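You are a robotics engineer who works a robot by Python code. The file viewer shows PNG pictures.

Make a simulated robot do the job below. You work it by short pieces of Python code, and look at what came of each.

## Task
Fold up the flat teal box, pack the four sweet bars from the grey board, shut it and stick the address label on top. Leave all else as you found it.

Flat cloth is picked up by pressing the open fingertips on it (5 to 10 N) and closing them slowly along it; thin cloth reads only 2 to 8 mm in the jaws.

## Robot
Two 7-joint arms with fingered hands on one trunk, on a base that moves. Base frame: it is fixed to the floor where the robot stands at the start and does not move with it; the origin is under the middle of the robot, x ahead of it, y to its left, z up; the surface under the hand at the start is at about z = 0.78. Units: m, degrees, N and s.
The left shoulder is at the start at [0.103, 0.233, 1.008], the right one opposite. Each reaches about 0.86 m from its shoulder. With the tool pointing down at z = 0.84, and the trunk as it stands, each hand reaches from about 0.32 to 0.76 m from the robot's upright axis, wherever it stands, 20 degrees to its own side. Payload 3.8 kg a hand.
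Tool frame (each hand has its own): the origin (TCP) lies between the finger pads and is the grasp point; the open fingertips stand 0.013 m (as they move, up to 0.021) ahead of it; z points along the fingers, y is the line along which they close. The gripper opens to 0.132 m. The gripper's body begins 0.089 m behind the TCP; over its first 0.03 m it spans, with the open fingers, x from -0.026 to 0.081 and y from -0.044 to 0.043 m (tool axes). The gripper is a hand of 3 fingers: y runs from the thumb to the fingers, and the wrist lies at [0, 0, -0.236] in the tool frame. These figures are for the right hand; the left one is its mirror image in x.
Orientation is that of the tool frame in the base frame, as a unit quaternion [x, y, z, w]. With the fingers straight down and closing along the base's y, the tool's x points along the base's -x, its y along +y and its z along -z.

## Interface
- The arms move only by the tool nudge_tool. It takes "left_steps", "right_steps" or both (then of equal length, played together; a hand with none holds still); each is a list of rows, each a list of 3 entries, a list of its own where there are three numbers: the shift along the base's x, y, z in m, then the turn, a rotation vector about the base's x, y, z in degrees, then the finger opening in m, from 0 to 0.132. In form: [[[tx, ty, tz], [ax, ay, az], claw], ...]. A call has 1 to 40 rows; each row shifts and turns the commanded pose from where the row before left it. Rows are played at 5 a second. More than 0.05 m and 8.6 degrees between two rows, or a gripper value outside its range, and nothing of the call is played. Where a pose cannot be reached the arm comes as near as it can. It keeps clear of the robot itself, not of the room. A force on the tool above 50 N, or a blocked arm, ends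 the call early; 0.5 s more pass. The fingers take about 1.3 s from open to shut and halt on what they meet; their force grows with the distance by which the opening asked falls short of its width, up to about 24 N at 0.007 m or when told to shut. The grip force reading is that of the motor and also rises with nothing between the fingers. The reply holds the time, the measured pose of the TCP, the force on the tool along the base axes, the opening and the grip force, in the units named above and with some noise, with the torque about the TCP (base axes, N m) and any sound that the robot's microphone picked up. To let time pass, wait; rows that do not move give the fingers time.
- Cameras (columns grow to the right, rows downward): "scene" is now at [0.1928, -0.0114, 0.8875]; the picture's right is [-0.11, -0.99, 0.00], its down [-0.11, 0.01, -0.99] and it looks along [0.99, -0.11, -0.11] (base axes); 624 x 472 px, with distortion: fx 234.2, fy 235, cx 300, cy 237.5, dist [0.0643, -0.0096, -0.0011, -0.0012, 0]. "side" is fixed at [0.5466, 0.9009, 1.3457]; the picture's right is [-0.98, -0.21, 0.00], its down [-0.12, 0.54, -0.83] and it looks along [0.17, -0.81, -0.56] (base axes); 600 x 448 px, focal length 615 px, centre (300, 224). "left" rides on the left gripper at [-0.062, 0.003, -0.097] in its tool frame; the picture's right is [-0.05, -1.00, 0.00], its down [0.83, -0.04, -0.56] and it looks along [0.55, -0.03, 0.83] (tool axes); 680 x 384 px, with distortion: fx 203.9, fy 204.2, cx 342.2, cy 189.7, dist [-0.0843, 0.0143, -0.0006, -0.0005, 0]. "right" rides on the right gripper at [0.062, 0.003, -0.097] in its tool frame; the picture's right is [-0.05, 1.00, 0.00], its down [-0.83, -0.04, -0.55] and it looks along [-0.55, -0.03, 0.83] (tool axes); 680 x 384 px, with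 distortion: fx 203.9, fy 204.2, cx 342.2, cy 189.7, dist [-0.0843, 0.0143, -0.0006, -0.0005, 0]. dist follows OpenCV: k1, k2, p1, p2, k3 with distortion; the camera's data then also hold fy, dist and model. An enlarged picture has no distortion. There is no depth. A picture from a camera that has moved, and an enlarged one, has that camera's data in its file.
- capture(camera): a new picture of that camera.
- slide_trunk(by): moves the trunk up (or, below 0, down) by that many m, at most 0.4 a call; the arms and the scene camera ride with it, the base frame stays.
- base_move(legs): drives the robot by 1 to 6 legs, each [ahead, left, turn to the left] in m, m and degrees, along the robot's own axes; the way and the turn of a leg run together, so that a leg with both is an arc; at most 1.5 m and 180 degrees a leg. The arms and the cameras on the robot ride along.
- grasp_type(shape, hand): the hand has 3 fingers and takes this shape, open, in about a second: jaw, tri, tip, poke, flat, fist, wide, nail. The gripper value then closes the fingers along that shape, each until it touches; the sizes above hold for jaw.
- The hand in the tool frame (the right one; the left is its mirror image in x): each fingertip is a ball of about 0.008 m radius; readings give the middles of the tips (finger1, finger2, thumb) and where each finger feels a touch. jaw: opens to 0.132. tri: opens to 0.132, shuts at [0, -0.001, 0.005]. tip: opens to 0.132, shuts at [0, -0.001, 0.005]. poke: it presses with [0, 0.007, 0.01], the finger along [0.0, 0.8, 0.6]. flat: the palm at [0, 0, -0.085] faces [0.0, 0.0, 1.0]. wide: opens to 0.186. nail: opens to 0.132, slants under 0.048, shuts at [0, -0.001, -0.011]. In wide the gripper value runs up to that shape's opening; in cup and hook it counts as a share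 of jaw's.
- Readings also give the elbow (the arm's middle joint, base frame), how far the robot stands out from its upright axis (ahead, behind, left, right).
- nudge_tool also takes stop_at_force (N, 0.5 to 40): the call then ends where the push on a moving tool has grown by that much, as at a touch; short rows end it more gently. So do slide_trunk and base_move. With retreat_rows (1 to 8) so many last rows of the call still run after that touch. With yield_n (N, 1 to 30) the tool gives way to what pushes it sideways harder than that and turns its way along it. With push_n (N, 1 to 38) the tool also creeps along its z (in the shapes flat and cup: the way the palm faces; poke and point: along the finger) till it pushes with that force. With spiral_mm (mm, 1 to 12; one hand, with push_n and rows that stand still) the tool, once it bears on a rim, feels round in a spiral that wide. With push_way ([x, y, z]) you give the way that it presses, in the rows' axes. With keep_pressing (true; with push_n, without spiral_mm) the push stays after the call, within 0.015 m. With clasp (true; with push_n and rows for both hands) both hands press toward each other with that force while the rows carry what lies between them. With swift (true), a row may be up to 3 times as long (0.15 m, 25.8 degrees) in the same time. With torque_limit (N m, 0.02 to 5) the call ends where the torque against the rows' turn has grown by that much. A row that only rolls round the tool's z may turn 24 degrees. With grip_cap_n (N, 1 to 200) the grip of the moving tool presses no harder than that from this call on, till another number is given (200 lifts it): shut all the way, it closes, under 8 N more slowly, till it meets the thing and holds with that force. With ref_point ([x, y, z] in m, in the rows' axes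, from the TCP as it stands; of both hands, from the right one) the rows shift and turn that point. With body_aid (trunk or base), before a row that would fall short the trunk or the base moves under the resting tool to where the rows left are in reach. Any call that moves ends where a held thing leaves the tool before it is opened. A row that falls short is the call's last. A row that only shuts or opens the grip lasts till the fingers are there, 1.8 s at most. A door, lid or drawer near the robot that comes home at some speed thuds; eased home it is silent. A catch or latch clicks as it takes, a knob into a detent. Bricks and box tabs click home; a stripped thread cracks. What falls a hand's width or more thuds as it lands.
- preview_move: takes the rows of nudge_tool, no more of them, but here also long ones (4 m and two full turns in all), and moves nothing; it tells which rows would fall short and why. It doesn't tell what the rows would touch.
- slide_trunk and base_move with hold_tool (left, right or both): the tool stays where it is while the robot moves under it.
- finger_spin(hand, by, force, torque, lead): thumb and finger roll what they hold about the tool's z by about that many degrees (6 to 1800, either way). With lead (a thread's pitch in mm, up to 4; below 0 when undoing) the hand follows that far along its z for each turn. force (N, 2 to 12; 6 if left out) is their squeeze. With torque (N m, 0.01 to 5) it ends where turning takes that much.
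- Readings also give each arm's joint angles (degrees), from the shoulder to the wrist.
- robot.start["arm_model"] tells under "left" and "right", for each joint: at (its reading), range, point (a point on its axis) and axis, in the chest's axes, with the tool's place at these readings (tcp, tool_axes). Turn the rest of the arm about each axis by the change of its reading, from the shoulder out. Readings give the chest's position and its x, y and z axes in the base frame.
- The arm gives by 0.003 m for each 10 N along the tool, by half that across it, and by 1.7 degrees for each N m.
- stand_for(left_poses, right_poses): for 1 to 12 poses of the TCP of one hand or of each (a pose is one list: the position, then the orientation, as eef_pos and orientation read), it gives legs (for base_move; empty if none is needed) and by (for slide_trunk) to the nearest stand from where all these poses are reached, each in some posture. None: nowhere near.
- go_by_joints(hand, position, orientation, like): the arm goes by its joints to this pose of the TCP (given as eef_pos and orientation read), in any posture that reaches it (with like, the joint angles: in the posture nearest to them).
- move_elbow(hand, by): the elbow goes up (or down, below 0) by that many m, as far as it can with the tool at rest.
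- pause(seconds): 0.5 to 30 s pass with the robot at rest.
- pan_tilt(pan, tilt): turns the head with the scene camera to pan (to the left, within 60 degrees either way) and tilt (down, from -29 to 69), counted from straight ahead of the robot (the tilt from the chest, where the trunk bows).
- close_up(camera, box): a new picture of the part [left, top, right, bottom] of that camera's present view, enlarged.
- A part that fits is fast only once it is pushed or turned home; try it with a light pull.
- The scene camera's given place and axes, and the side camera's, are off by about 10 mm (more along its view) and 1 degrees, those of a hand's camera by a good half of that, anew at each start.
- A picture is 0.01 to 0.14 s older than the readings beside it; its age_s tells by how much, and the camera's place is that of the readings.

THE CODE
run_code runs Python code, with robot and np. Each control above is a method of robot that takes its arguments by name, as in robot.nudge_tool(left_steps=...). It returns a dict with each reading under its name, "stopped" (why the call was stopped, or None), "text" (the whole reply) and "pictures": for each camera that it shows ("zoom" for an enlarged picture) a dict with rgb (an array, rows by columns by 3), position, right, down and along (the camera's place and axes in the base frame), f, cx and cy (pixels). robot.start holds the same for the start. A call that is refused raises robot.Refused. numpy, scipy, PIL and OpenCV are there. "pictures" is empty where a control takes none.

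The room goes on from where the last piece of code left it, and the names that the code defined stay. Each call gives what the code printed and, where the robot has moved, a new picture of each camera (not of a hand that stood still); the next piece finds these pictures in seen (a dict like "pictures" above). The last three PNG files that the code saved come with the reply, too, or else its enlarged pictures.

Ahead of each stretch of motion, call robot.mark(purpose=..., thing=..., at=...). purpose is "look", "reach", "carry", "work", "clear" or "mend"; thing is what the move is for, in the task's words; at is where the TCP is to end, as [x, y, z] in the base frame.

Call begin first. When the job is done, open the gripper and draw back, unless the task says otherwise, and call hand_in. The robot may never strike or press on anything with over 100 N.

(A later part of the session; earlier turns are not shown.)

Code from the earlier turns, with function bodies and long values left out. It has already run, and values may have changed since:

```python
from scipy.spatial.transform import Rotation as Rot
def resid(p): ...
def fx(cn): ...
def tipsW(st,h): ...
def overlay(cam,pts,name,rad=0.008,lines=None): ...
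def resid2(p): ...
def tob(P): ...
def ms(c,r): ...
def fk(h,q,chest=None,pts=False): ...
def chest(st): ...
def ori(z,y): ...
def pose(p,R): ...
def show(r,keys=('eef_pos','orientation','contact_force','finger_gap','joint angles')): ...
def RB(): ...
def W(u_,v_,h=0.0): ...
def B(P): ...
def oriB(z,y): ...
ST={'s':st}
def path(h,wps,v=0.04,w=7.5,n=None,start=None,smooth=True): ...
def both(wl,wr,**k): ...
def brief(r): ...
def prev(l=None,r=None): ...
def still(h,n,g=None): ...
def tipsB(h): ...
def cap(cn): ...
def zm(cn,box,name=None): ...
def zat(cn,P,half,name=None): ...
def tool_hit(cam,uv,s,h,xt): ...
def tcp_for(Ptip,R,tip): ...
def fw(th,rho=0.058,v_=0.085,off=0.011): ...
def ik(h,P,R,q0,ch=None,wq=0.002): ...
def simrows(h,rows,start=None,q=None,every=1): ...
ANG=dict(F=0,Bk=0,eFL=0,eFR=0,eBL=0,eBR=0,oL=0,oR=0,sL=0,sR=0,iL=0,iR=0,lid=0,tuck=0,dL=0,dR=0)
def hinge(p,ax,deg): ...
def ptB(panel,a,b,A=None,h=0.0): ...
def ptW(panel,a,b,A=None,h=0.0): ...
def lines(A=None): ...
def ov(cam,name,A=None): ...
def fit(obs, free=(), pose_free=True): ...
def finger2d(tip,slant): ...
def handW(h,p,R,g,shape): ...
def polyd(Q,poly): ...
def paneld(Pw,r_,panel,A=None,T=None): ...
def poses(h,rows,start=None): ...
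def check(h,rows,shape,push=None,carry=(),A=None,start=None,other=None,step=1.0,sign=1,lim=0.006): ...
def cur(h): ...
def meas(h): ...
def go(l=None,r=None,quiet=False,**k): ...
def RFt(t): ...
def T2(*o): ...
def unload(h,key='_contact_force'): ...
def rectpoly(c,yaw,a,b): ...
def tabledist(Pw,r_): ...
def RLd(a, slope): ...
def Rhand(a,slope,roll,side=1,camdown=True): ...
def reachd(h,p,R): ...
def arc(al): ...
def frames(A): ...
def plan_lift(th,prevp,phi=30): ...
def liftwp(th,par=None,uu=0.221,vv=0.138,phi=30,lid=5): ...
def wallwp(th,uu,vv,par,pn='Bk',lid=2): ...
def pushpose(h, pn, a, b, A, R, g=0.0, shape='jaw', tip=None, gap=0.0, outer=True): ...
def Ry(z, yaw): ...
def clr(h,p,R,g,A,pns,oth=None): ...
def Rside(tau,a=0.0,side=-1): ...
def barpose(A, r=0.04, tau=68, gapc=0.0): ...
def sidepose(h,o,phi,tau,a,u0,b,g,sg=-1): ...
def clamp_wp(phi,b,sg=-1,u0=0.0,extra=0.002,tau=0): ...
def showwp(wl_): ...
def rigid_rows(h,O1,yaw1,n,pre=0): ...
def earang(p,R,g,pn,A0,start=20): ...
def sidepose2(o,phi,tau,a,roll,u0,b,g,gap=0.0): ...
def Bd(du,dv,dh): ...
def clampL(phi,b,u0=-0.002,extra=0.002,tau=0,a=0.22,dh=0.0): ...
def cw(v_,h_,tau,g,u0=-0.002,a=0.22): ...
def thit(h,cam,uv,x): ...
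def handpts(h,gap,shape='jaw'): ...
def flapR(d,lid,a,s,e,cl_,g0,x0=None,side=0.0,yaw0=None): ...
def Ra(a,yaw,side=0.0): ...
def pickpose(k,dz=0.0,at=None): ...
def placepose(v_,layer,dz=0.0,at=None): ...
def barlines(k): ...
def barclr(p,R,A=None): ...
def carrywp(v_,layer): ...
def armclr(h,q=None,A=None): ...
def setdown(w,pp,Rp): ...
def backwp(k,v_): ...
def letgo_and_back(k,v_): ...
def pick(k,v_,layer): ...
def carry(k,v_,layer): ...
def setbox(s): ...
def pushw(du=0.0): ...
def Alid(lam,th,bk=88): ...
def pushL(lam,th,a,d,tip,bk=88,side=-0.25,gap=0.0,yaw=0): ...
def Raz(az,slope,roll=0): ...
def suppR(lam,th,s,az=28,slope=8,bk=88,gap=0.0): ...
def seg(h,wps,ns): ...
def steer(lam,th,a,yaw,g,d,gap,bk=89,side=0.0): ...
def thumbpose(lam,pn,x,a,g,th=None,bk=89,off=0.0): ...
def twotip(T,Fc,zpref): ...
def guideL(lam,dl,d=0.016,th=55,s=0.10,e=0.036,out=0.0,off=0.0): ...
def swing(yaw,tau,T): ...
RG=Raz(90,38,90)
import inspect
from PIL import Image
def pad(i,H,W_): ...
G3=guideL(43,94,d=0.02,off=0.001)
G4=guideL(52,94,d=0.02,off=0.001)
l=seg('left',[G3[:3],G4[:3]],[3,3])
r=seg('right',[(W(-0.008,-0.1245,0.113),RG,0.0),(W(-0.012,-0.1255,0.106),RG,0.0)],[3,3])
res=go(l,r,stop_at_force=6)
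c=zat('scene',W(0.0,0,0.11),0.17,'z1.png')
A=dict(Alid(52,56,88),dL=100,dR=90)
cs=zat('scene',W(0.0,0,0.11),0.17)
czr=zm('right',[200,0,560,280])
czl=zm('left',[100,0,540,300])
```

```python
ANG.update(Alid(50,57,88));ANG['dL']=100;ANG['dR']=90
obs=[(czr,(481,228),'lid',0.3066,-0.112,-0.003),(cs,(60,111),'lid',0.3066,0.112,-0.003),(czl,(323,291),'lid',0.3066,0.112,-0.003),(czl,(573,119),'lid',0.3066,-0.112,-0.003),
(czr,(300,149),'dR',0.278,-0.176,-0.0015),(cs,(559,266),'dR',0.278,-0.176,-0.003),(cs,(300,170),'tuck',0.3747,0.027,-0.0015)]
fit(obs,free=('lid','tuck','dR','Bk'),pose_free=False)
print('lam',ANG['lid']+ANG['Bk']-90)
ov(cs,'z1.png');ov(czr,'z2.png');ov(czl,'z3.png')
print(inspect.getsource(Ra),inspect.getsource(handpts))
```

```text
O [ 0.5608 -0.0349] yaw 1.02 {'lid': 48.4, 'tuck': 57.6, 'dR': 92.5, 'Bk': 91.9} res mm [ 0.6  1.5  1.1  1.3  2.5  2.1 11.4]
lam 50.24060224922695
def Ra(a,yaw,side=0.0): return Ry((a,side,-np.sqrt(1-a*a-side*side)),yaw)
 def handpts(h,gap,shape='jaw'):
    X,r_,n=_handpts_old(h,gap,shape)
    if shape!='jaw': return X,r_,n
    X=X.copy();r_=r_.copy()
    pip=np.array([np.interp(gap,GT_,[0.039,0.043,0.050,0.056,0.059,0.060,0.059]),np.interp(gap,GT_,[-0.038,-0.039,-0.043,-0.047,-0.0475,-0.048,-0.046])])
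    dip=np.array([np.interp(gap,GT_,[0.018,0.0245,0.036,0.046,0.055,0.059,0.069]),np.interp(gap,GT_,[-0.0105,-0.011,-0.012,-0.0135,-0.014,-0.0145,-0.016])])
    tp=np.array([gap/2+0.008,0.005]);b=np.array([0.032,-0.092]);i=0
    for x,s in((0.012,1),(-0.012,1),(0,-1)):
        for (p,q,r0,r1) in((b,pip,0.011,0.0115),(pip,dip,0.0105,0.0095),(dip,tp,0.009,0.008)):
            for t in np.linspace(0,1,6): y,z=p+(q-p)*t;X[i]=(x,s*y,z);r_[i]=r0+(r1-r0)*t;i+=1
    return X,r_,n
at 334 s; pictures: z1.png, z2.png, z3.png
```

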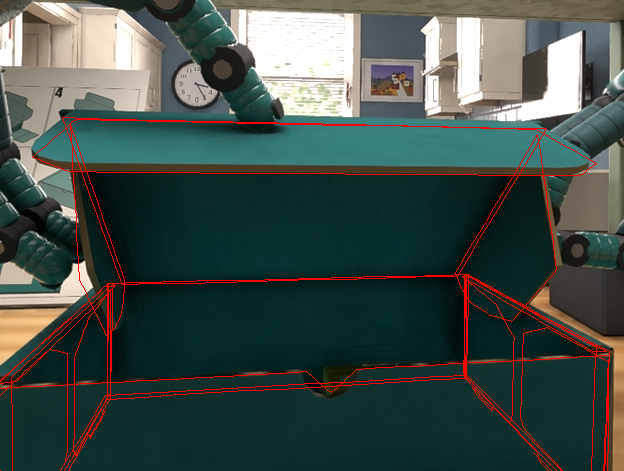

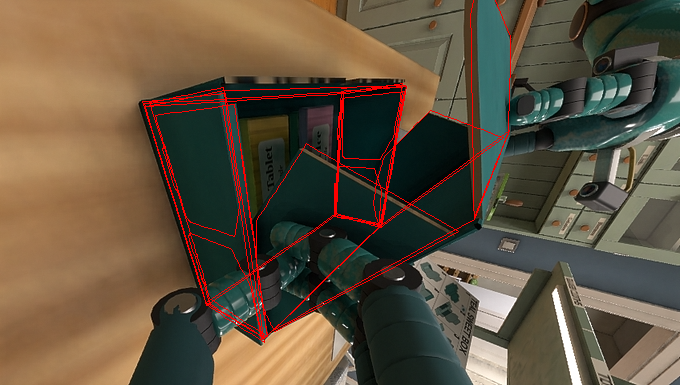

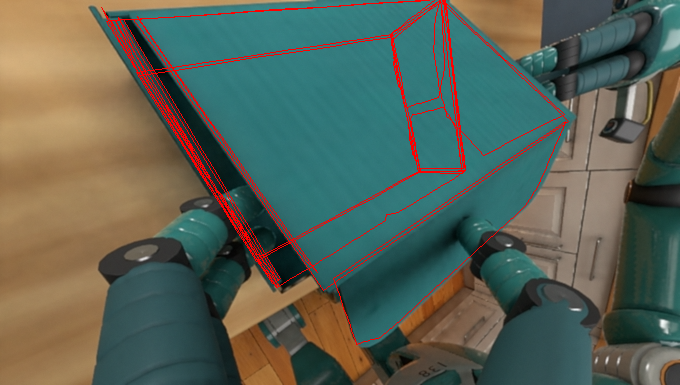

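```python
def AL(lam,th): return dict(ANG,Bk=90.5,lid=lam-0.5,tuck=th,dL=90,dR=90)
def thumbL(lam,th,d,R,g,vv=0.01,off=0.0):
    A=AL(lam,th);T=ptW('tuck',0.3066+d,vv,A,h=-0.011-off)
    return tcp_for(T,R,[0,-g/2-0.008,0.005]),A
def clrparts(h,p,R,g,A,pns,skip=()):
    Pw,r_,n=handW(h,p,R,g,'jaw');T=frames(A);m=np.ones(len(Pw),bool);m[list(skip)]=False
    return {pn:round(paneld(Pw[m],r_[m],pn,T=T).min()*1000) for pn in pns}
R0=cur('left')[1]
states=[(51,57,0.048),(53,80,0.05),(55,104,0.05),(64,104,0.046),(70,101,0.04)]
best=[]
for a in (0.1,0.2,0.3,0.4,0.5):
  for side in (-0.6,-0.5,-0.4,-0.3,-0.2):
    for yaw in (-75,-60,-45,-30,-15,0,15,30,45,60,75):
      R=Ra(a,yaw,side);ang=np.degrees((R*R0.inv()).magnitude())
      if ang>60: continue
      for g in (0.08,0.1,0.125):
        mn=99
        for lam,th,d in states:
            p,A=thumbL(lam,th,d,R,g);c=clrparts('left',p,R,g,A,['lid','tuck','dL','oL','F'],skip=range(48,54));mn=min(mn,min(c.values()))
            if mn<0: break
        if mn>=3: best.append((round(ang),a,side,yaw,g,mn))
best.sort();print(len(best));print(best[:30])
print(RB().inv().apply(Ra(0.3,45,-0.4).apply([[0,1,0],[0,0,1]])).round(2))
```

```text
119
[(20, 0.3, -0.4, 0, 0.125, 7), (21, 0.1, -0.3, -15, 0.125, 3), (21, 0.2, -0.4, 0, 0.125, 5), (22, 0.2, -0.3, -15, 0.125, 4), (22, 0.4, -0.4, 0, 0.125, 7), (23, 0.1, -0.4, 0, 0.125, 3), (23, 0.3, -0.3, -15, 0.125, 5), (25, 0.3, -0.3, 0, 0.125, 7), (26, 0.2, -0.3, 0, 0.125, 5), (26, 0.5, -0.4, 0, 0.125, 7), (27, 0.1, -0.3, 0, 0.125, 3), (27, 0.1, -0.2, -15, 0.125, 3), (27, 0.2, -0.2, -15, 0.125, 5), (27, 0.4, -0.3, -15, 0.125, 6), (27, 0.4, -0.3, 0, 0.125, 9), (29, 0.3, -0.2, -15, 0.125, 7), (30, 0.5, -0.3, 0, 0.125, 11), (31, 0.2, -0.2, 0, 0.125, 5), (31, 0.3, -0.2, 0, 0.125, 7), (31, 0.4, -0.4, 15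, 0.125, 5), (31, 0.4, -0.2, -15, 0.125, 9), (31, 0.5, -0.3, -15, 0.125, 7), (32, 0.1, -0.2, 0, 0.125, 4), (32, 0.3, -0.4, 15, 0.125, 5), (32, 0.4, -0.3, -30, 0.125, 3), (32, 0.4, -0.2, 0, 0.125, 9), (33, 0.3, -0.2, -30, 0.125, 4), (34, 0.2, -0.4, 15, 0.125, 6), (34, 0.4, -0.3, 15, 0.125, 10), (34, 0.5, -0.2, 0, 0.125, 11)]
[[-0.64  0.59 -0.49]
 [ 0.3  -0.4  -0.87]]
at 334 s; pictures: none, as the robot has not moved
```

```python
best=[]
for a in (0.0,0.1,0.2,0.3,0.4):
  for side in (-0.5,-0.4,-0.3,-0.2,-0.1,0.0,0.15):
    for yaw in (-90,-75,-60,-45,-30,-15,0,15):
      R=Ra(a,yaw,side);ang=np.degrees((R*R0.inv()).magnitude())
      if ang>80: continue
      for g in (0.1,0.13):
        mn=99;rc=1;wh=None
        for lam,th,d in states:
            p,A=thumbL(lam,th,d,R,g,vv=0.018);c=clrparts('left',p,R,g,A,['lid','tuck','dL','oL','F'],skip=range(48,54))
            if min(c.values())<mn: mn=min(c.values());wh=(lam,min(c,key=c.get))
            rc=min(rc,float(reachd('left',p,R)))
            if mn<0: break
        if mn>=2 and rc>0.27: best.append((round(ang),a,side,yaw,g,mn,wh,round(rc,3)))
best.sort();print(len(best))
for b_ in best[:40]: print(b_)
print(robot.start['arm_model']['left'] if False else [(j['range']) for j in robot.start['arm_model']['left']['joints']] if isinstance(robot.start['arm_model']['left'],dict) and 'joints' in robot.start['arm_model']['left'] else robot.start['arm_model']['left'])
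```

```text
220
(9, 0.1, -0.5, -15, 0.13, 2, (64, 'tuck'), 0.322)
(10, 0.2, -0.5, -15, 0.13, 3, (70, 'tuck'), 0.302)
(15, 0.1, -0.4, -15, 0.13, 2, (70, 'tuck'), 0.328)
(15, 0.3, -0.5, -15, 0.13, 5, (55, 'oL'), 0.28)
(16, 0.2, -0.5, 0, 0.13, 5, (64, 'tuck'), 0.282)
(16, 0.2, -0.4, -15, 0.13, 4, (70, 'tuck'), 0.307)
(19, 0.1, -0.5, 0, 0.13, 3, (70, 'tuck'), 0.301)
(19, 0.3, -0.4, -15, 0.13, 6, (70, 'tuck'), 0.286)
(21, 0.1, -0.3, -15, 0.13, 2, (70, 'tuck'), 0.335)
(21, 0.2, -0.4, 0, 0.13, 5, (70, 'tuck'), 0.288)
(22, 0.2, -0.3, -15, 0.13, 4, (70, 'tuck'), 0.314)
(23, 0.1, -0.4, 0, 0.13, 3, (70, 'tuck'), 0.308)
(23, 0.3, -0.3, -15, 0.13, 6, (70, 'tuck'), 0.293)
(25, 0.3, -0.3, 0, 0.13, 7, (70, 'tuck'), 0.276)
(26, 0.2, -0.3, 0, 0.13, 5, (70, 'tuck'), 0.296)
(27, 0.1, -0.3, 0, 0.13, 3, (70, 'tuck'), 0.316)
(27, 0.1, -0.2, -15, 0.13, 2, (70, 'tuck'), 0.344)
(27, 0.2, -0.2, -15, 0.13, 4, (70, 'tuck'), 0.323)
(27, 0.4, -0.3, -15, 0.13, 8, (70, 'tuck'), 0.271)
(29, 0.3, -0.3, -30, 0.13, 4, (70, 'oL'), 0.309)
(29, 0.3, -0.2, -15, 0.13, 6, (70, 'tuck'), 0.302)
(31, 0.2, -0.2, -30, 0.13, 3, (70, 'tuck'), 0.341)
(31, 0.2, -0.2, 0, 0.13, 5, (70, 'tuck'), 0.305)
(31, 0.3, -0.2, 0, 0.13, 7, (70, 'tuck'), 0.285)
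(31, 0.4, -0.2, -15, 0.13, 8, (70, 'tuck'), 0.28)
(32, 0.1, -0.2, 0, 0.13, 4, (70, 'tuck'), 0.326)
(32, 0.4, -0.3, -30, 0.13, 7, (70, 'tuck'), 0.286)
(33, 0.1, -0.1, -15, 0.13, 3, (70, 'tuck'), 0.355)
(33, 0.2, -0.1, -15, 0.1, 4, (70, 'oL'), 0.338)
(33, 0.2, -0.1, -15, 0.13, 5, (70, 'tuck'), 0.334)
(33, 0.3, -0.2, -30, 0.13, 5, (70, 'tuck'), 0.319)
(34, 0.0, -0.2, 0, 0.13, 2, (70, 'tuck'), 0.346)
(34, 0.2, -0.4, 15, 0.13, 6, (70, 'tuck'), 0.27)
(34, 0.3, -0.1, -15, 0.1, 5, (53, 'dL'), 0.318)
(34, 0.3, -0.1, -15, 0.13, 7, (70, 'tuck'), 0.313)
(35, 0.1, -0.5, 15, 0.13, 4, (70, 'tuck'), 0.281)
(35, 0.1, -0.1, -30, 0.13, 2, (70, 'tuck'), 0.374)
(36, 0.1, -0.4, 15, 0.13, 4, (70, 'tuck'), 0.29)
(36, 0.2, -0.3, 15, 0.1, 2, (64, 'F'), 0.288)
(36, 0.2, -0.3, 15, 0.13, 6, (70, 'tuck'), 0.279)
{'at': [125.06, 61.23, -47.79, 111.19, -65.99, 115.16, -3.68], 'range': [[-66.0, 170.0], [-23.0, 147.0], [-147.0, 147.0], [2.0, 144.0], [-164.0, 164.0], [-115.0, 115.0], [-172.0, 172.0]], 'point': [[0.02, 0.1739, 0.0], [0.0367, 0.2334, 0.0307], [0.0936, 0.2859, 0.0887], [0.2274, 0.3858, 0.2434], [0.2269, 0.3066, 0.304], [0.1906, 0.1238, 0.3829], [0.2202, 0.1238, 0.3365]], 'axis': [[0.0, -0.9553, -0.2955], [-0.5745, -0.2419, 0.782], [-0.5883, -0.5422, -0.6], [0.8078, -0.3615, -0.4656], [0.1795, 0.9032, -0.3898], [0.8415, 0.0642, 0.5364], [-0.5375, 0.0, 0.8433]], 'slides': [False, False, False, False, False, False, False], 'tcp': [0.3176, 0.1238, 0.1836], 'tool_axes': [[-0.8433, 0.0, -0.5375], [0.0, 1.0, 0.0], [0.5375, 0.0, -0.8433]]}
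at 334 s; pictures: none, as the robot has not moved
```

```python
RL=Ra(0.25,-12,-0.3);GL=0.13
def holdR(lam,slope=38,g=0.08,s=0.09,vv=-0.086,gap=0.0,th=100):
    A=AL(lam,th);R=Raz(90,slope,90)
    p,w_=pushpose('right','lid',0.153+s,vv,A,R,g=g,gap=gap);return p,R,g,A,w_
for lam,sl in ((50,38),(55,38),(64,38),(70,40),(80,44),(90,47)):
    p,R,g,A,w_=holdR(lam,sl);print(lam,B(p).round(4),w_,clr('right',p,R,g,A,['lid','dR','oR','sR','tuck']))
H0=holdR(50,gap=0.0)
wps=[(W(0.005,-0.148,0.122),RG,0.035),(H0[0]+RB().apply([0.008,-0.012,0.014]),RG,0.08),(H0[0],RG,0.08)]
r=path('right',wps,v=0.018)
A=AL(50.3,57.5)
for p,R,g in poses('right',r): print(B(p).round(3),round(g,3),clr('right',p,R,g,A,['lid','dR','oR','sR','tuck']))
```

```text
50 [ 0.0156 -0.0604  0.1786] thd(0.243,-0.086) {'lid': 0, 'dR': 6, 'oR': 65, 'sR': 62, 'tuck': 48, 'tab': 133, 'reach': 0.433}
55 [ 0.0101 -0.0604  0.1729] thd(0.243,-0.086) {'lid': 0, 'dR': 7, 'oR': 59, 'sR': 56, 'tuck': 49, 'tab': 127, 'reach': 0.427}
64 [ 0.0017 -0.0604  0.1614] thd(0.243,-0.086) {'lid': 0, 'dR': 7, 'oR': 48, 'sR': 45, 'tuck': 51, 'tab': 116, 'reach': 0.417}
70 [-0.0029 -0.059   0.1522] thd(0.243,-0.086) {'lid': 0, 'dR': 8, 'oR': 41, 'sR': 38, 'tuck': 52, 'tab': 107, 'reach': 0.411}
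80 [-0.0086 -0.0563  0.1355] thd(0.243,-0.086) {'lid': 0, 'dR': 10, 'oR': 29, 'sR': 25, 'tuck': 54, 'tab': 93, 'reach': 0.404}
90 [-0.0116 -0.0543  0.1185] thd(0.243,-0.086) {'lid': 0, 'dR': 11, 'oR': 17, 'sR': 12, 'tuck': 55, 'tab': 77, 'reach': 0.399}
[-0.001 -0.142  0.114] 0.019 {'lid': 7, 'dR': 6, 'oR': 28, 'sR': 28, 'tuck': 34, 'tab': 92, 'reach': 0.428}
[ 0.006 -0.148  0.123] 0.036 {'lid': 8, 'dR': 6, 'oR': 38, 'sR': 38, 'tuck': 36, 'tab': 95, 'reach': 0.437}
[ 0.01  -0.143  0.136] 0.044 {'lid': 7, 'dR': 7, 'oR': 42, 'sR': 42, 'tuck': 33, 'tab': 104, 'reach': 0.44}
[ 0.015 -0.131  0.151] 0.051 {'lid': 21, 'dR': 22, 'oR': 48, 'sR': 47, 'tuck': 34, 'tab': 117, 'reach': 0.442}
[ 0.018 -0.116  0.167] 0.059 {'lid': 16, 'dR': 16, 'oR': 56, 'sR': 54, 'tuck': 43, 'tab': 129, 'reach': 0.444}
[ 0.021 -0.099  0.18 ] 0.066 {'lid': 12, 'dR': 13, 'oR': 65, 'sR': 63, 'tuck': 54, 'tab': 140, 'reach': 0.445}
[ 0.023 -0.084  0.19 ] 0.074 {'lid': 16, 'dR': 17, 'oR': 73, 'sR': 70, 'tuck': 56, 'tab': 146, 'reach': 0.445}
[ 0.023 -0.071  0.192] 0.08 {'lid': 16, 'dR': 20, 'oR': 75, 'sR': 72, 'tuck': 55, 'tab': 146, 'reach': 0.444}
[ 0.016 -0.06   0.179] 0.08 {'lid': 1, 'dR': 7, 'oR': 65, 'sR': 62, 'tuck': 49, 'tab': 133, 'reach': 0.433}
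at 334 s; pictures: none, as the robot has not moved
```

```python
def holdR(lam,slope=38,g=0.08,s=0.09,vv=-0.086,gap=0.0,th=100):
    A=AL(lam,th);R=Raz(90,slope,90)
    p,w_=pushpose('right','lid',0.153+s,vv,A,R,g=g,tip=0,gap=gap);return p,R,g,A,w_
for lam,sl in ((50,38),(55,38),(64,38),(70,40),(80,44),(90,47)):
    p,R,g,A,w_=holdR(lam,sl);print(lam,B(p).round(4),w_,clr('right',p,R,g,A,['lid','dR','oR','sR','tuck']))
H0=holdR(50,gap=0.0)
wps=[(W(0.006,-0.146,0.112),RG,0.035),(H0[0]+RB().apply([0.008,-0.016,0.012]),RG,0.08),(H0[0],RG,0.08)]
r=path('right',wps,v=0.015)
A=AL(50.3,57.5)
for p,R,g in poses('right',r): print(B(p).round(3),round(g,3),clr('right',p,R,g,A,['lid','dR','oR','sR','tuck']))
```

```text
50 [ 0.0276 -0.1195  0.103 ] f+d(0.243,-0.086) {'lid': 0, 'dR': 16, 'oR': 13, 'sR': 16, 'tuck': 44, 'tab': 57, 'reach': 0.45}
55 [ 0.0221 -0.1195  0.0973] f+d(0.243,-0.086) {'lid': 0, 'dR': 17, 'oR': 13, 'sR': 19, 'tuck': 46, 'tab': 51, 'reach': 0.445}
64 [ 0.0137 -0.1195  0.0859] f+d(0.243,-0.086) {'lid': 0, 'dR': 17, 'oR': 13, 'sR': 26, 'tuck': 50, 'tab': 40, 'reach': 0.437}
70 [ 0.0091 -0.1207  0.0787] f+d(0.243,-0.086) {'lid': 0, 'dR': 17, 'oR': 16, 'sR': 32, 'tuck': 52, 'tab': 34, 'reach': 0.432}
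80 [ 0.0034 -0.1229  0.0665] f+d(0.243,-0.086) {'lid': 0, 'dR': 18, 'oR': 21, 'sR': 30, 'tuck': 55, 'tab': 23, 'reach': 0.424}
90 [ 0.0004 -0.1245  0.0529] f+d(0.243,-0.086) {'lid': 0, 'dR': 18, 'oR': 24, 'sR': 23, 'tuck': 55, 'tab': 12, 'reach': 0.42}
[-0.004 -0.14   0.109] 0.017 {'lid': 8, 'dR': 4, 'oR': 23, 'sR': 23, 'tuck': 32, 'tab': 88, 'reach': 0.425}
[ 0.005 -0.146  0.112] 0.034 {'lid': 7, 'dR': 5, 'oR': 30, 'sR': 30, 'tuck': 38, 'tab': 84, 'reach': 0.436}
[ 0.02  -0.144  0.114] 0.053 {'lid': 0, 'dR': -1, 'oR': 31, 'sR': 32, 'tuck': 44, 'tab': 78, 'reach': 0.449}
[ 0.034 -0.138  0.115] 0.072 {'lid': 11, 'dR': 13, 'oR': 30, 'sR': 31, 'tuck': 53, 'tab': 72, 'reach': 0.461}
[ 0.035 -0.131  0.113] 0.08 {'lid': 13, 'dR': 18, 'oR': 24, 'sR': 26, 'tuck': 53, 'tab': 67, 'reach': 0.46}
[ 0.028 -0.119  0.103] 0.08 {'lid': 1, 'dR': 17, 'oR': 13, 'sR': 16, 'tuck': 45, 'tab': 57, 'reach': 0.45}
at 334 s; pictures: none, as the robot has not moved
```

```python
H0=holdR(51.5,gap=-0.002)
wps=[(W(0.004,-0.152,0.112),RG,0.03),(W(0.028,-0.151,0.118),RG,0.07),(W(0.034,-0.127,0.113),RG,0.08),(H0[0],RG,0.08,0.006)]
r=path('right',wps,v=0.02)
A=AL(50.3,57.5)
for p,R,g in poses('right',r): print(B(p).round(3),round(g,3),clr('right',p,R,g,A,['lid','dR','oR','sR','tuck']))
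robot.mark(purpose='reach',thing='box lid',at=list(map(float,H0[0])))
res=go(None,r+still('right',1,0.08))
print(tipsB('right').round(4),res['left_contact_force'],res['right_elbow'])
```

```text
[-0.003 -0.147  0.11 ] 0.018 {'lid': 13, 'dR': 11, 'oR': 28, 'sR': 28, 'tuck': 38, 'tab': 88, 'reach': 0.428}
[ 0.008 -0.152  0.113] 0.037 {'lid': 12, 'dR': 10, 'oR': 36, 'sR': 37, 'tuck': 43, 'tab': 84, 'reach': 0.441}
[ 0.023 -0.152  0.117] 0.058 {'lid': 8, 'dR': 8, 'oR': 40, 'sR': 41, 'tuck': 48, 'tab': 80, 'reach': 0.454}
[ 0.031 -0.145  0.117] 0.073 {'lid': 12, 'dR': 13, 'oR': 37, 'sR': 38, 'tuck': 51, 'tab': 74, 'reach': 0.46}
[ 0.034 -0.126  0.113] 0.08 {'lid': 12, 'dR': 20, 'oR': 20, 'sR': 21, 'tuck': 52, 'tab': 67, 'reach': 0.458}
[ 0.033 -0.123  0.108] 0.08 {'lid': 8, 'dR': 20, 'oR': 16, 'sR': 18, 'tuck': 51, 'tab': 63, 'reach': 0.456}
[ 0.031 -0.12   0.104] 0.08 {'lid': 3, 'dR': 18, 'oR': 14, 'sR': 17, 'tuck': 48, 'tab': 58, 'reach': 0.453}
[ 0.025 -0.119  0.1  ] 0.08 {'lid': -4, 'dR': 13, 'oR': 13, 'sR': 17, 'tuck': 42, 'tab': 54, 'reach': 0.447}
left B [-0.0441  0.0758  0.1434] z [ 0.1  -0.62 -0.77] y [ 0.35  0.75 -0.56] F [-1.3, 1.4, 1.5] gap 0.0984 gf 0.6 q [ 91.  69. -43. 126. -83.  66. -31.]
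right B [ 0.0271 -0.1196  0.0985] z [-0.    0.78 -0.62] y [0.01 0.62 0.78] F [2.4, 0.1, 1.0] gap 0.0794 gf 0.1 q [ 69.  71. -29.  98. 120. -71. -57.]
t 335.8 stopped None ['left_touch: [[-0.0138, 0.0513, 0.0074], -, [-0.0005, -0.0536, 0.0103]]', 'right_touch: [[0.0159, 0.0442, 0.0075], -, -]', "right joints allow a turn about the tool's z of: [250.0, -120.0]"]
[[ 0.0142 -0.0851  0.1341]
 [ 0.0399 -0.0858  0.1331]
 [ 0.0269 -0.1479  0.0575]] [-1.3, 1.4, 1.5] [0.3442, -0.4949, 0.9715]
at 336 s; pictures: scene, right, side
```

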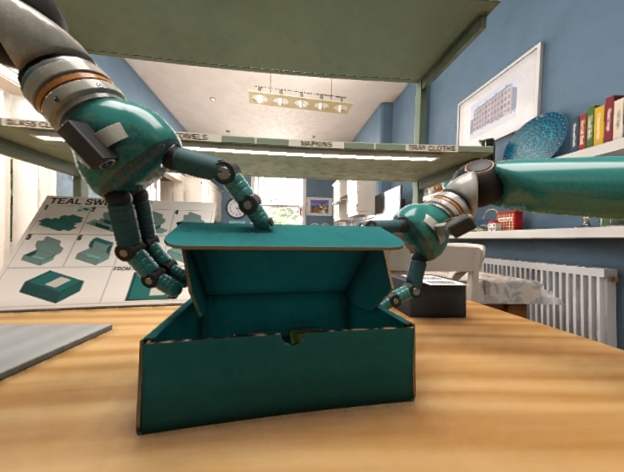

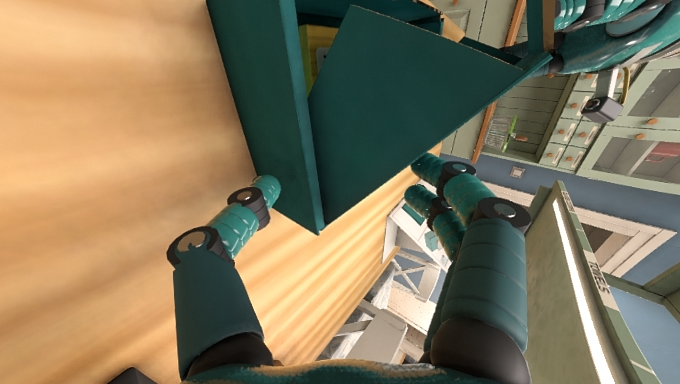

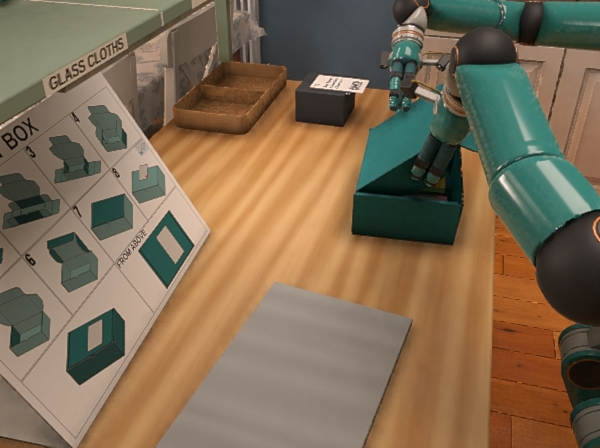

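```python
cs=zat('scene',W(-0.03,0,0.08),0.2);cr=cap('right');cl=cap('left')
ov(cs,'z1.png')
ov(cr,'z2.png')
czl=zm('left',[100,0,540,300]);ov(czl,'z3.png')
```

```text
at 336 s; pictures: z1.png, z2.png, z3.png
```

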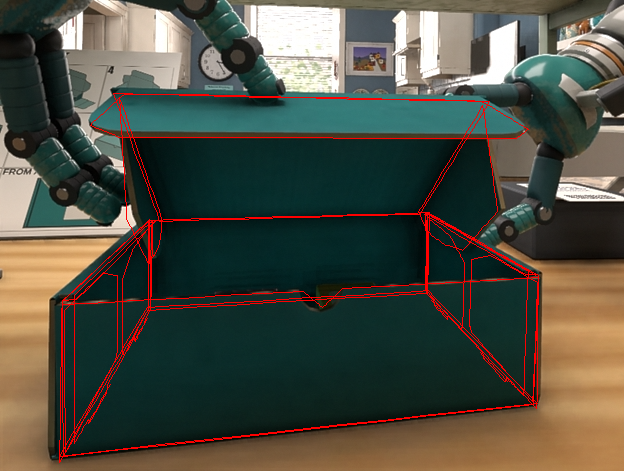

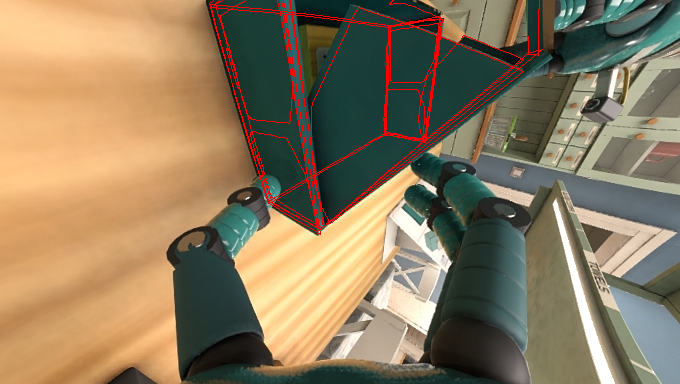

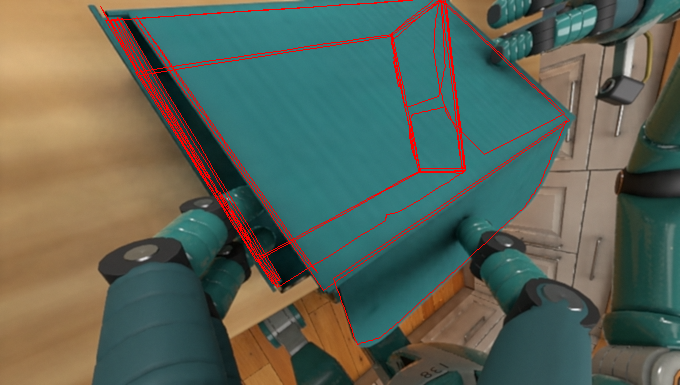

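```python
from scipy.spatial.transform import Slerp as _S
Rm=_S([0,1],Rot.concatenate([cur('left')[1],RL]))(0.6)
wl=[(thumbL(51.5,56,0.035,Rm,0.122,vv=0.024)[0],Rm,0.122),(thumbL(52,62,0.046,RL,GL,vv=0.018)[0],RL,GL),(thumbL(53,76,0.05,RL,GL,vv=0.018)[0],RL,GL),(thumbL(54,90,0.05,RL,GL,vv=0.018)[0],RL,GL),(thumbL(55,104,0.05,RL,GL,vv=0.018)[0],RL,GL)]
ns=[3,2,2,2,2]
l=seg('left',wl,ns)
wr=[(holdR(x,gap=-0.002)[0],RG,0.08) for x in (52,52.5,53.5,54.3,55)]
r=seg('right',wr,ns)
st=[(51,57)]*2+[(51.5,56),(52,59),(52,62),(52.5,69),(53,76),(53.5,83),(54,90),(54.5,97),(55,104)]
for (p,R,g),(pr,Rr,gr),s_ in zip(poses('left',l),poses('right',r),st):
    A=AL(*s_);print(s_,B(p).round(3),clrparts('left',p,R,g,A,['lid','tuck','dL','oL','F'],skip=range(48,54)),clr('left',p,R,g,A,['tuck'],oth=handW('right',pr,Rr,gr,'jaw')[:2]))
print(robot.preview_move(left_steps=l,right_steps=r)['text'][:800])
```

```text
(51, 57) [-0.047  0.081  0.143] {'lid': 19, 'tuck': 15, 'dL': 4, 'oL': 25, 'F': 49} {'tuck': 0, 'tab': 100, 'oth': 128, 'reach': 0.331}
(51, 57) [-0.052  0.084  0.145] {'lid': 25, 'tuck': 15, 'dL': 12, 'oL': 31, 'F': 50} {'tuck': 0, 'tab': 103, 'oth': 129, 'reach': 0.324}
(51.5, 56) [-0.057  0.087  0.146] {'lid': 30, 'tuck': 16, 'dL': 21, 'oL': 39, 'F': 53} {'tuck': 0, 'tab': 107, 'oth': 130, 'reach': 0.318}
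(52, 59) [-0.064  0.087  0.145] {'lid': 32, 'tuck': 17, 'dL': 26, 'oL': 44, 'F': 54} {'tuck': 0, 'tab': 111, 'oth': 130, 'reach': 0.313}
(52, 62) [-0.07   0.088  0.145] {'lid': 32, 'tuck': 17, 'dL': 30, 'oL': 50, 'F': 57} {'tuck': 0, 'tab': 115, 'oth': 130, 'reach': 0.309}
(52.5, 69) [-0.07   0.088  0.137] {'lid': 32, 'tuck': 16, 'dL': 30, 'oL': 44, 'F': 51} {'tuck': 0, 'tab': 107, 'oth': 129, 'reach': 0.306}
(53, 76) [-0.07   0.088  0.129] {'lid': 31, 'tuck': 15, 'dL': 30, 'oL': 38, 'F': 45} {'tuck': 0, 'tab': 99, 'oth': 128, 'reach': 0.304}
(53.5, 83) [-0.067  0.088  0.122] {'lid': 30, 'tuck': 14, 'dL': 30, 'oL': 33, 'F': 43} {'tuck': 0, 'tab': 92, 'oth': 126, 'reach': 0.305}
(54, 90) [-0.064  0.088  0.116] {'lid': 28, 'tuck': 12, 'dL': 28, 'oL': 30, 'F': 42} {'tuck': 0, 'tab': 86, 'oth': 123, 'reach': 0.306}
(54.5, 97) [-0.06   0.088  0.11 ] {'lid': 27, 'tuck': 11, 'dL': 26, 'oL': 27, 'F': 42} {'tuck': 0, 'tab': 80, 'oth': 120, 'reach': 0.309}
(55, 104) [-0.055  0.088  0.105] {'lid': 23, 'tuck': 9, 'dL': 25, 'oL': 24, 'F': 44} {'tuck': 0, 'tab': 75, 'oth': 118, 'reach': 0.312}
every row is in reach
left fingertips at the last pose, as now bent (base frame): [[0.53, 0.101, 0.874], [0.507, 0.104, 0.866], [0.489, -0.006, 0.898]]
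right fingertips at the last pose, as now bent (base frame): [[0.573, -0.12, 0.912], [0.597, -0.12, 0.911], [0.585, -0.181, 0.836]]
at 336 s; pictures: scene, side
```

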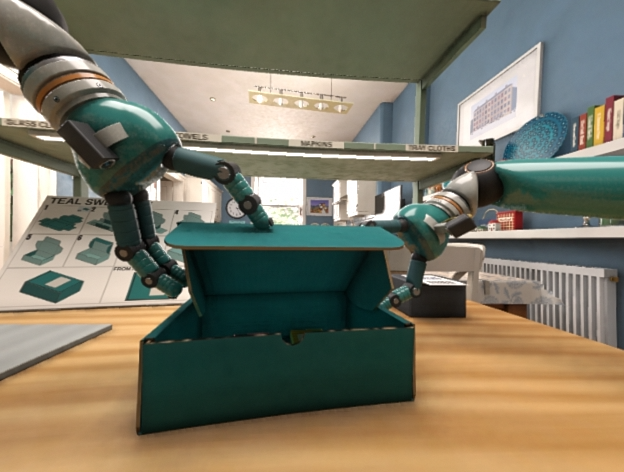

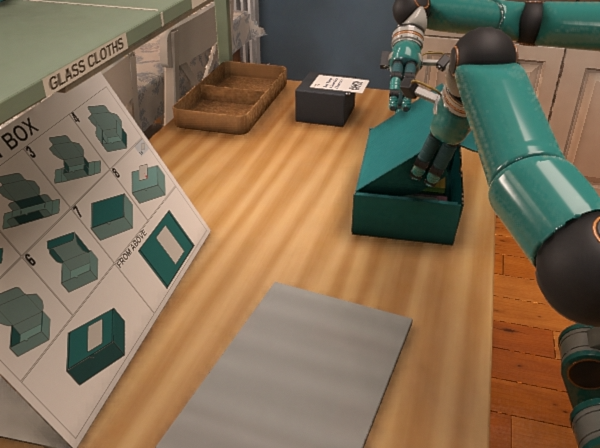

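```python
robot.mark(purpose='work',thing='tuck flap of the box lid',at=list(map(float,wl[-1][0])))
res=go(l,r,stop_at_force=9)
print(tipsB('left').round(4),tipsB('right').round(4),res['left_elbow'],res['right_elbow'])
ANG.update(AL(55,104))
cs=zat('scene',W(-0.03,0,0.08),0.2);cr=cap('right');cl=cap('left')
ov(cs,'z1.png');ov(cr,'z2.png');ov(cl,'z3.png')
```

```text
left B [-0.0566  0.0862  0.1051] z [ 0.25 -0.3  -0.92] y [ 0.28  0.93 -0.23] F [-1.3, 1.6, 2.3] gap 0.1294 gf 0.2 q [102.  62. -55. 132. -99.  83. -10.]
right B [ 0.0219 -0.1182  0.0949] z [-0.01  0.78 -0.62] y [0.   0.62 0.78] F [0.2, 0.6, -0.3] gap 0.0795 gf 0.1 q [ 68.  71. -29. 100. 120. -70. -57.]
t 339.3 stopped None ['left_touch: [-, -, [-0.0035, -0.0695, 0.0108]]', "left joints allow a turn about the tool's z of: [160.0, -180.0]", "right joints allow a turn about the tool's z of: [250.0, -120.0]"]
[[-0.0238  0.1502  0.0875]
 [-0.0465  0.1554  0.0793]
 [-0.0753  0.0173  0.1178]] [[ 0.0099 -0.0846  0.1287]
 [ 0.0345 -0.0842  0.1294]
 [ 0.0218 -0.1466  0.0539]] [0.4305, 0.416, 1.0537] [0.3412, -0.4939, 0.9725]
at 339 s; pictures: scene, right, left, side, z1.png, z2.png, z3.png
```

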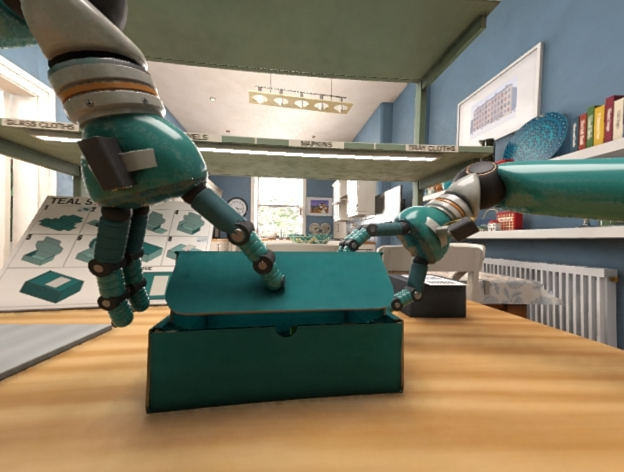

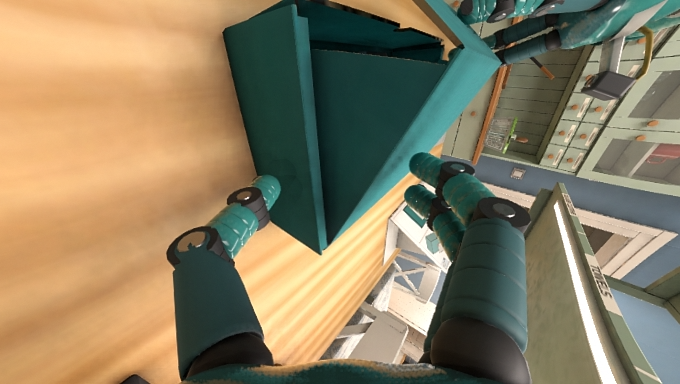

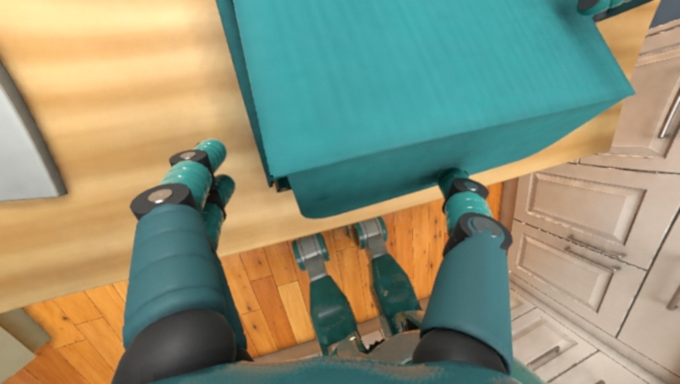

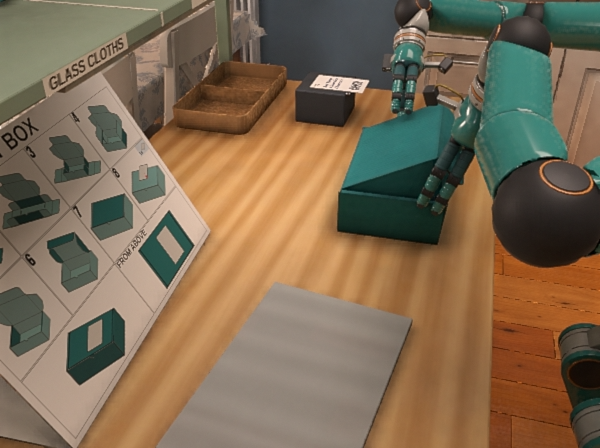

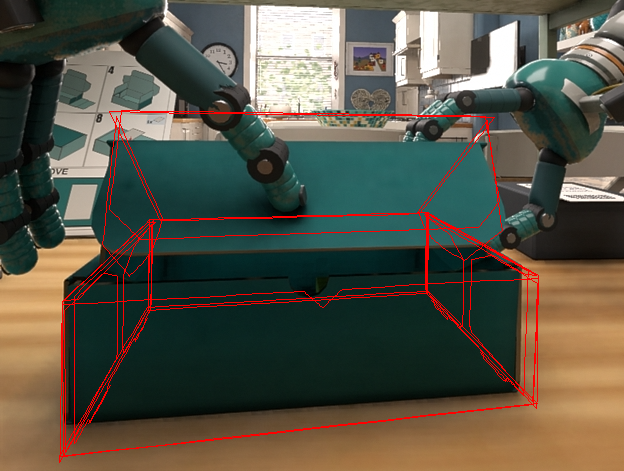

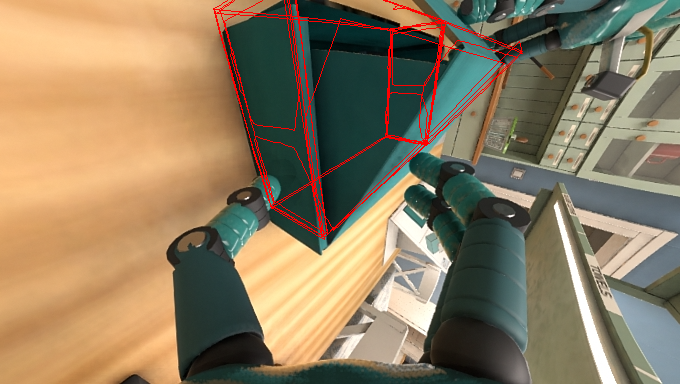

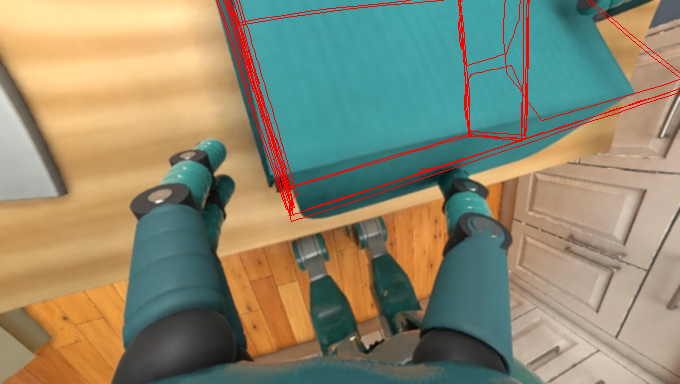

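```python
def grid(c,name,box=None,sc=2):
    im=Image.fromarray(c['rgb']); 
    if box: im=im.crop(box)
    im.resize((im.width*sc,im.height*sc),Image.LANCZOS).save(name)
grid(cs,'z1.png');grid(cr,'z2.png',(180,0,560,280),3);grid(cl,'z3.png',(200,0,660,240),3)
```

```text
at 339 s; pictures: z1.png, z2.png, z3.png
```

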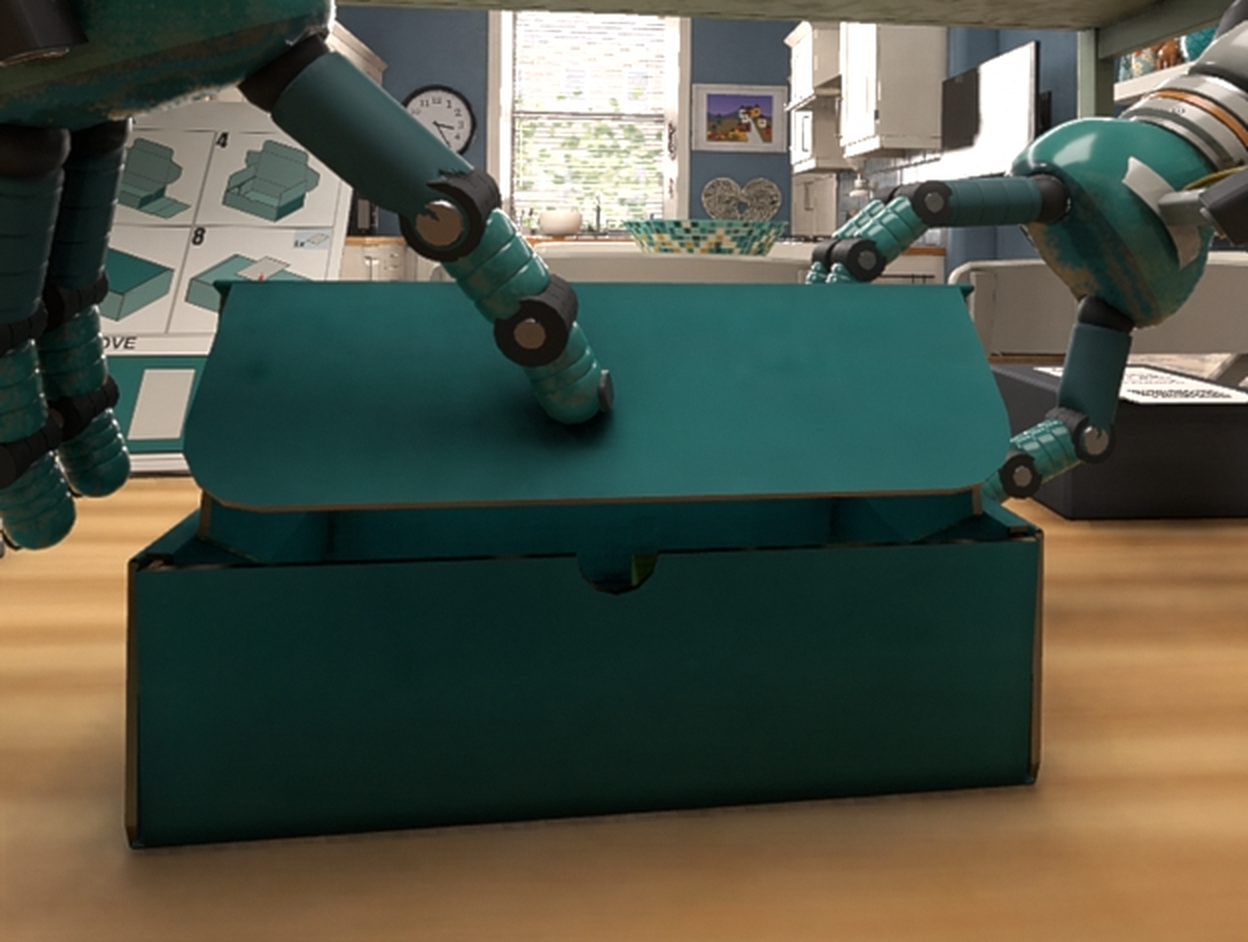

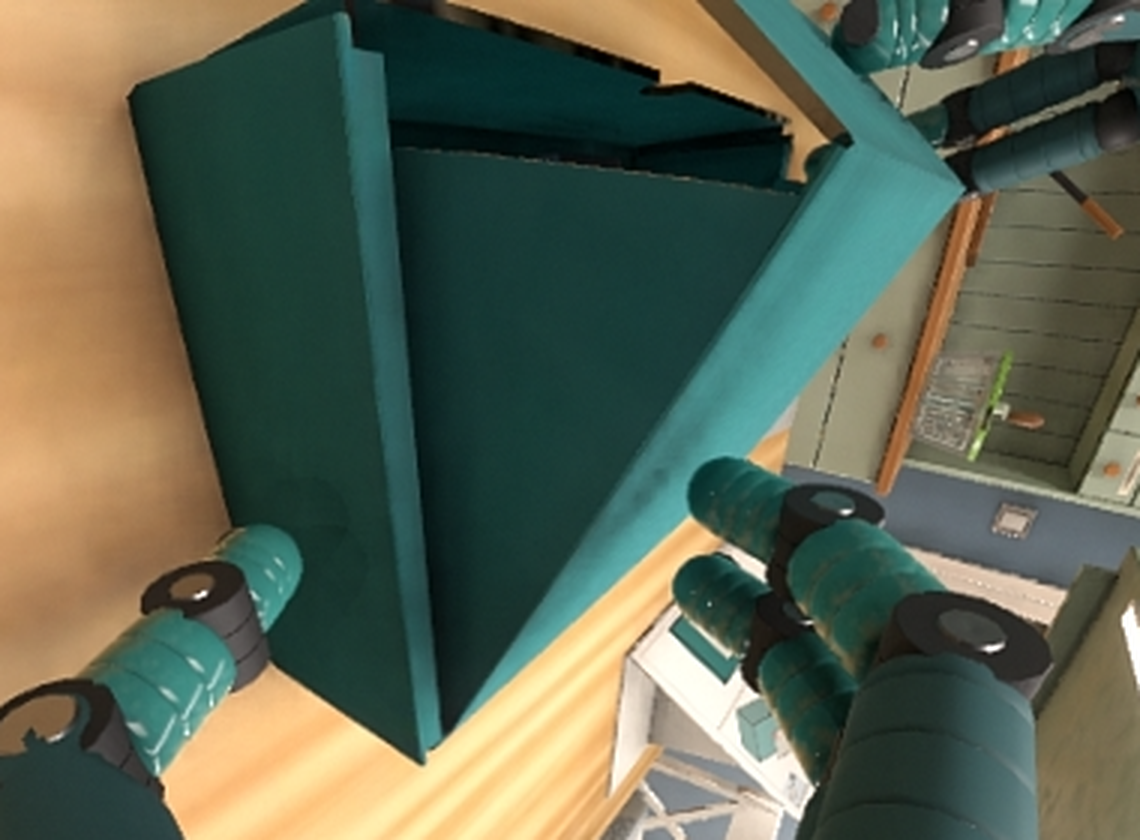

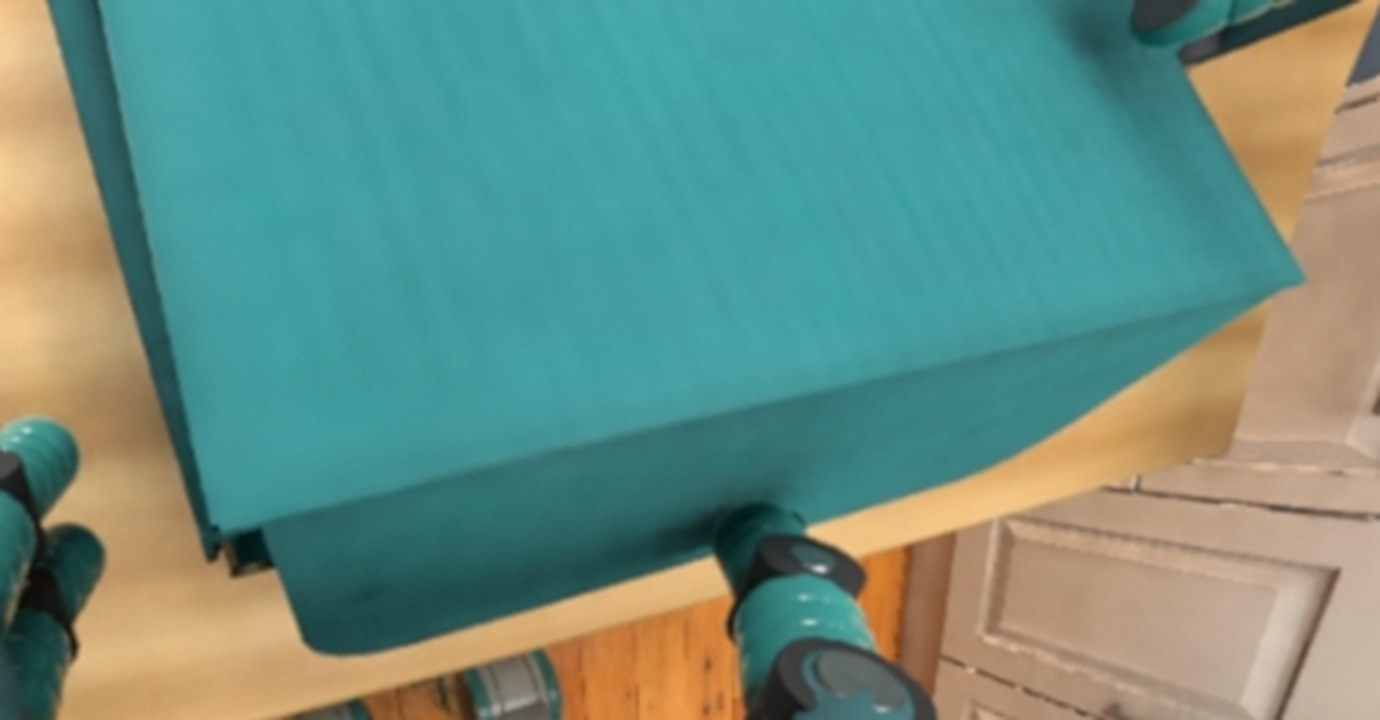

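```python
def S2(x,y): return (x/2,y/2)
def R3(x,y): return (180+x/3,y/3)
def L3(x,y): return (200+x/3,y/3)
ANG.update(AL(62,80))
obs=[(cs,S2(214,282),'lid',0.3066,0.112,-0.003),(cs,S2(975,286),'lid',0.3066,-0.112,-0.003),
(cs,S2(126,840),'oL',-0.08,0.124,-0.003),(cs,S2(1039,776),'oR',-0.08,-0.124,-0.003),(cs,S2(618,592),'F',-0.142,0,-0.003),
(cr,R3(130,92),'oR',-0.08,-0.124,-0.003),(cr,R3(424,765),'oR',0.08,-0.1957,-0.003),(cr,R3(338,13),'oR',-0.08,-0.1957,-0.003),(cr,R3(853,147),'lid',0.3066,-0.112,-0.003),(cr,R3(964,190),'lid',0.3066,0.112,-0.003),
(cl,L3(212,528),'lid',0.3066,0.112,-0.003),(cl,L3(1304,278),'lid',0.3066,-0.112,-0.003),(cl,L3(207,560),'oL',-0.08,0.1957,-0.003),
(cl,L3(365,652),'tuck',0.3747,0.088,-0.003),(cs,S2(265,508),'tuck',0.3747,0.088,-0.002),(cs,S2(940,491),'tuck',0.3747,-0.088,-0.002)]
fit(obs,free=('lid','tuck','Bk','F'))
print('lam',ANG['lid']+ANG['Bk']-90)
ov(cs,'z1.png');ov(cr,'z2.png');ov(cl,'z3.png')
print(tipsB('left').round(4),tipsB('right').round(4))
T=frames(ANG)
print('thumb in tuck frame',((tipsB('left')[2]-T['tuck'][:3,3])@T['tuck'][:3,:3]).round(4),'R f in lid',((tipsB('right')[0]-T['lid'][:3,3])@T['lid'][:3,:3]).round(4),'tip',ptB('tuck',0.3747,0,h=-0.003).round(4),'Ftop',ptB('F',-0.151,0.05).round(4))
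```

```text
O [ 0.5794 -0.033 ] yaw -1.75 {'lid': 60.9, 'tuck': 78.5, 'Bk': 91.9, 'F': 86.5} res mm [1.5 1.8 1.  1.3 0.6 0.9 1.5 1.3 0.6 0.9 1.5 0.3 1.3 5.2 3.9 5.1]
lam 62.78141004148509
[[-0.0495  0.1465  0.0875]
 [-0.0724  0.1506  0.0793]
 [-0.0945  0.0112  0.1178]] [[-0.0046 -0.0864  0.1287]
 [ 0.02   -0.0849  0.1294]
 [ 0.0104 -0.1478  0.0539]]
thumb in tuck frame [ 0.3476  0.0112 -0.0128] R f in lid [ 0.2508 -0.0864 -0.0145] tip [-0.1039  0.      0.0905] Ftop [-0.082   0.05    0.0705]
at 339 s; pictures: z1.png, z2.png, z3.png
```

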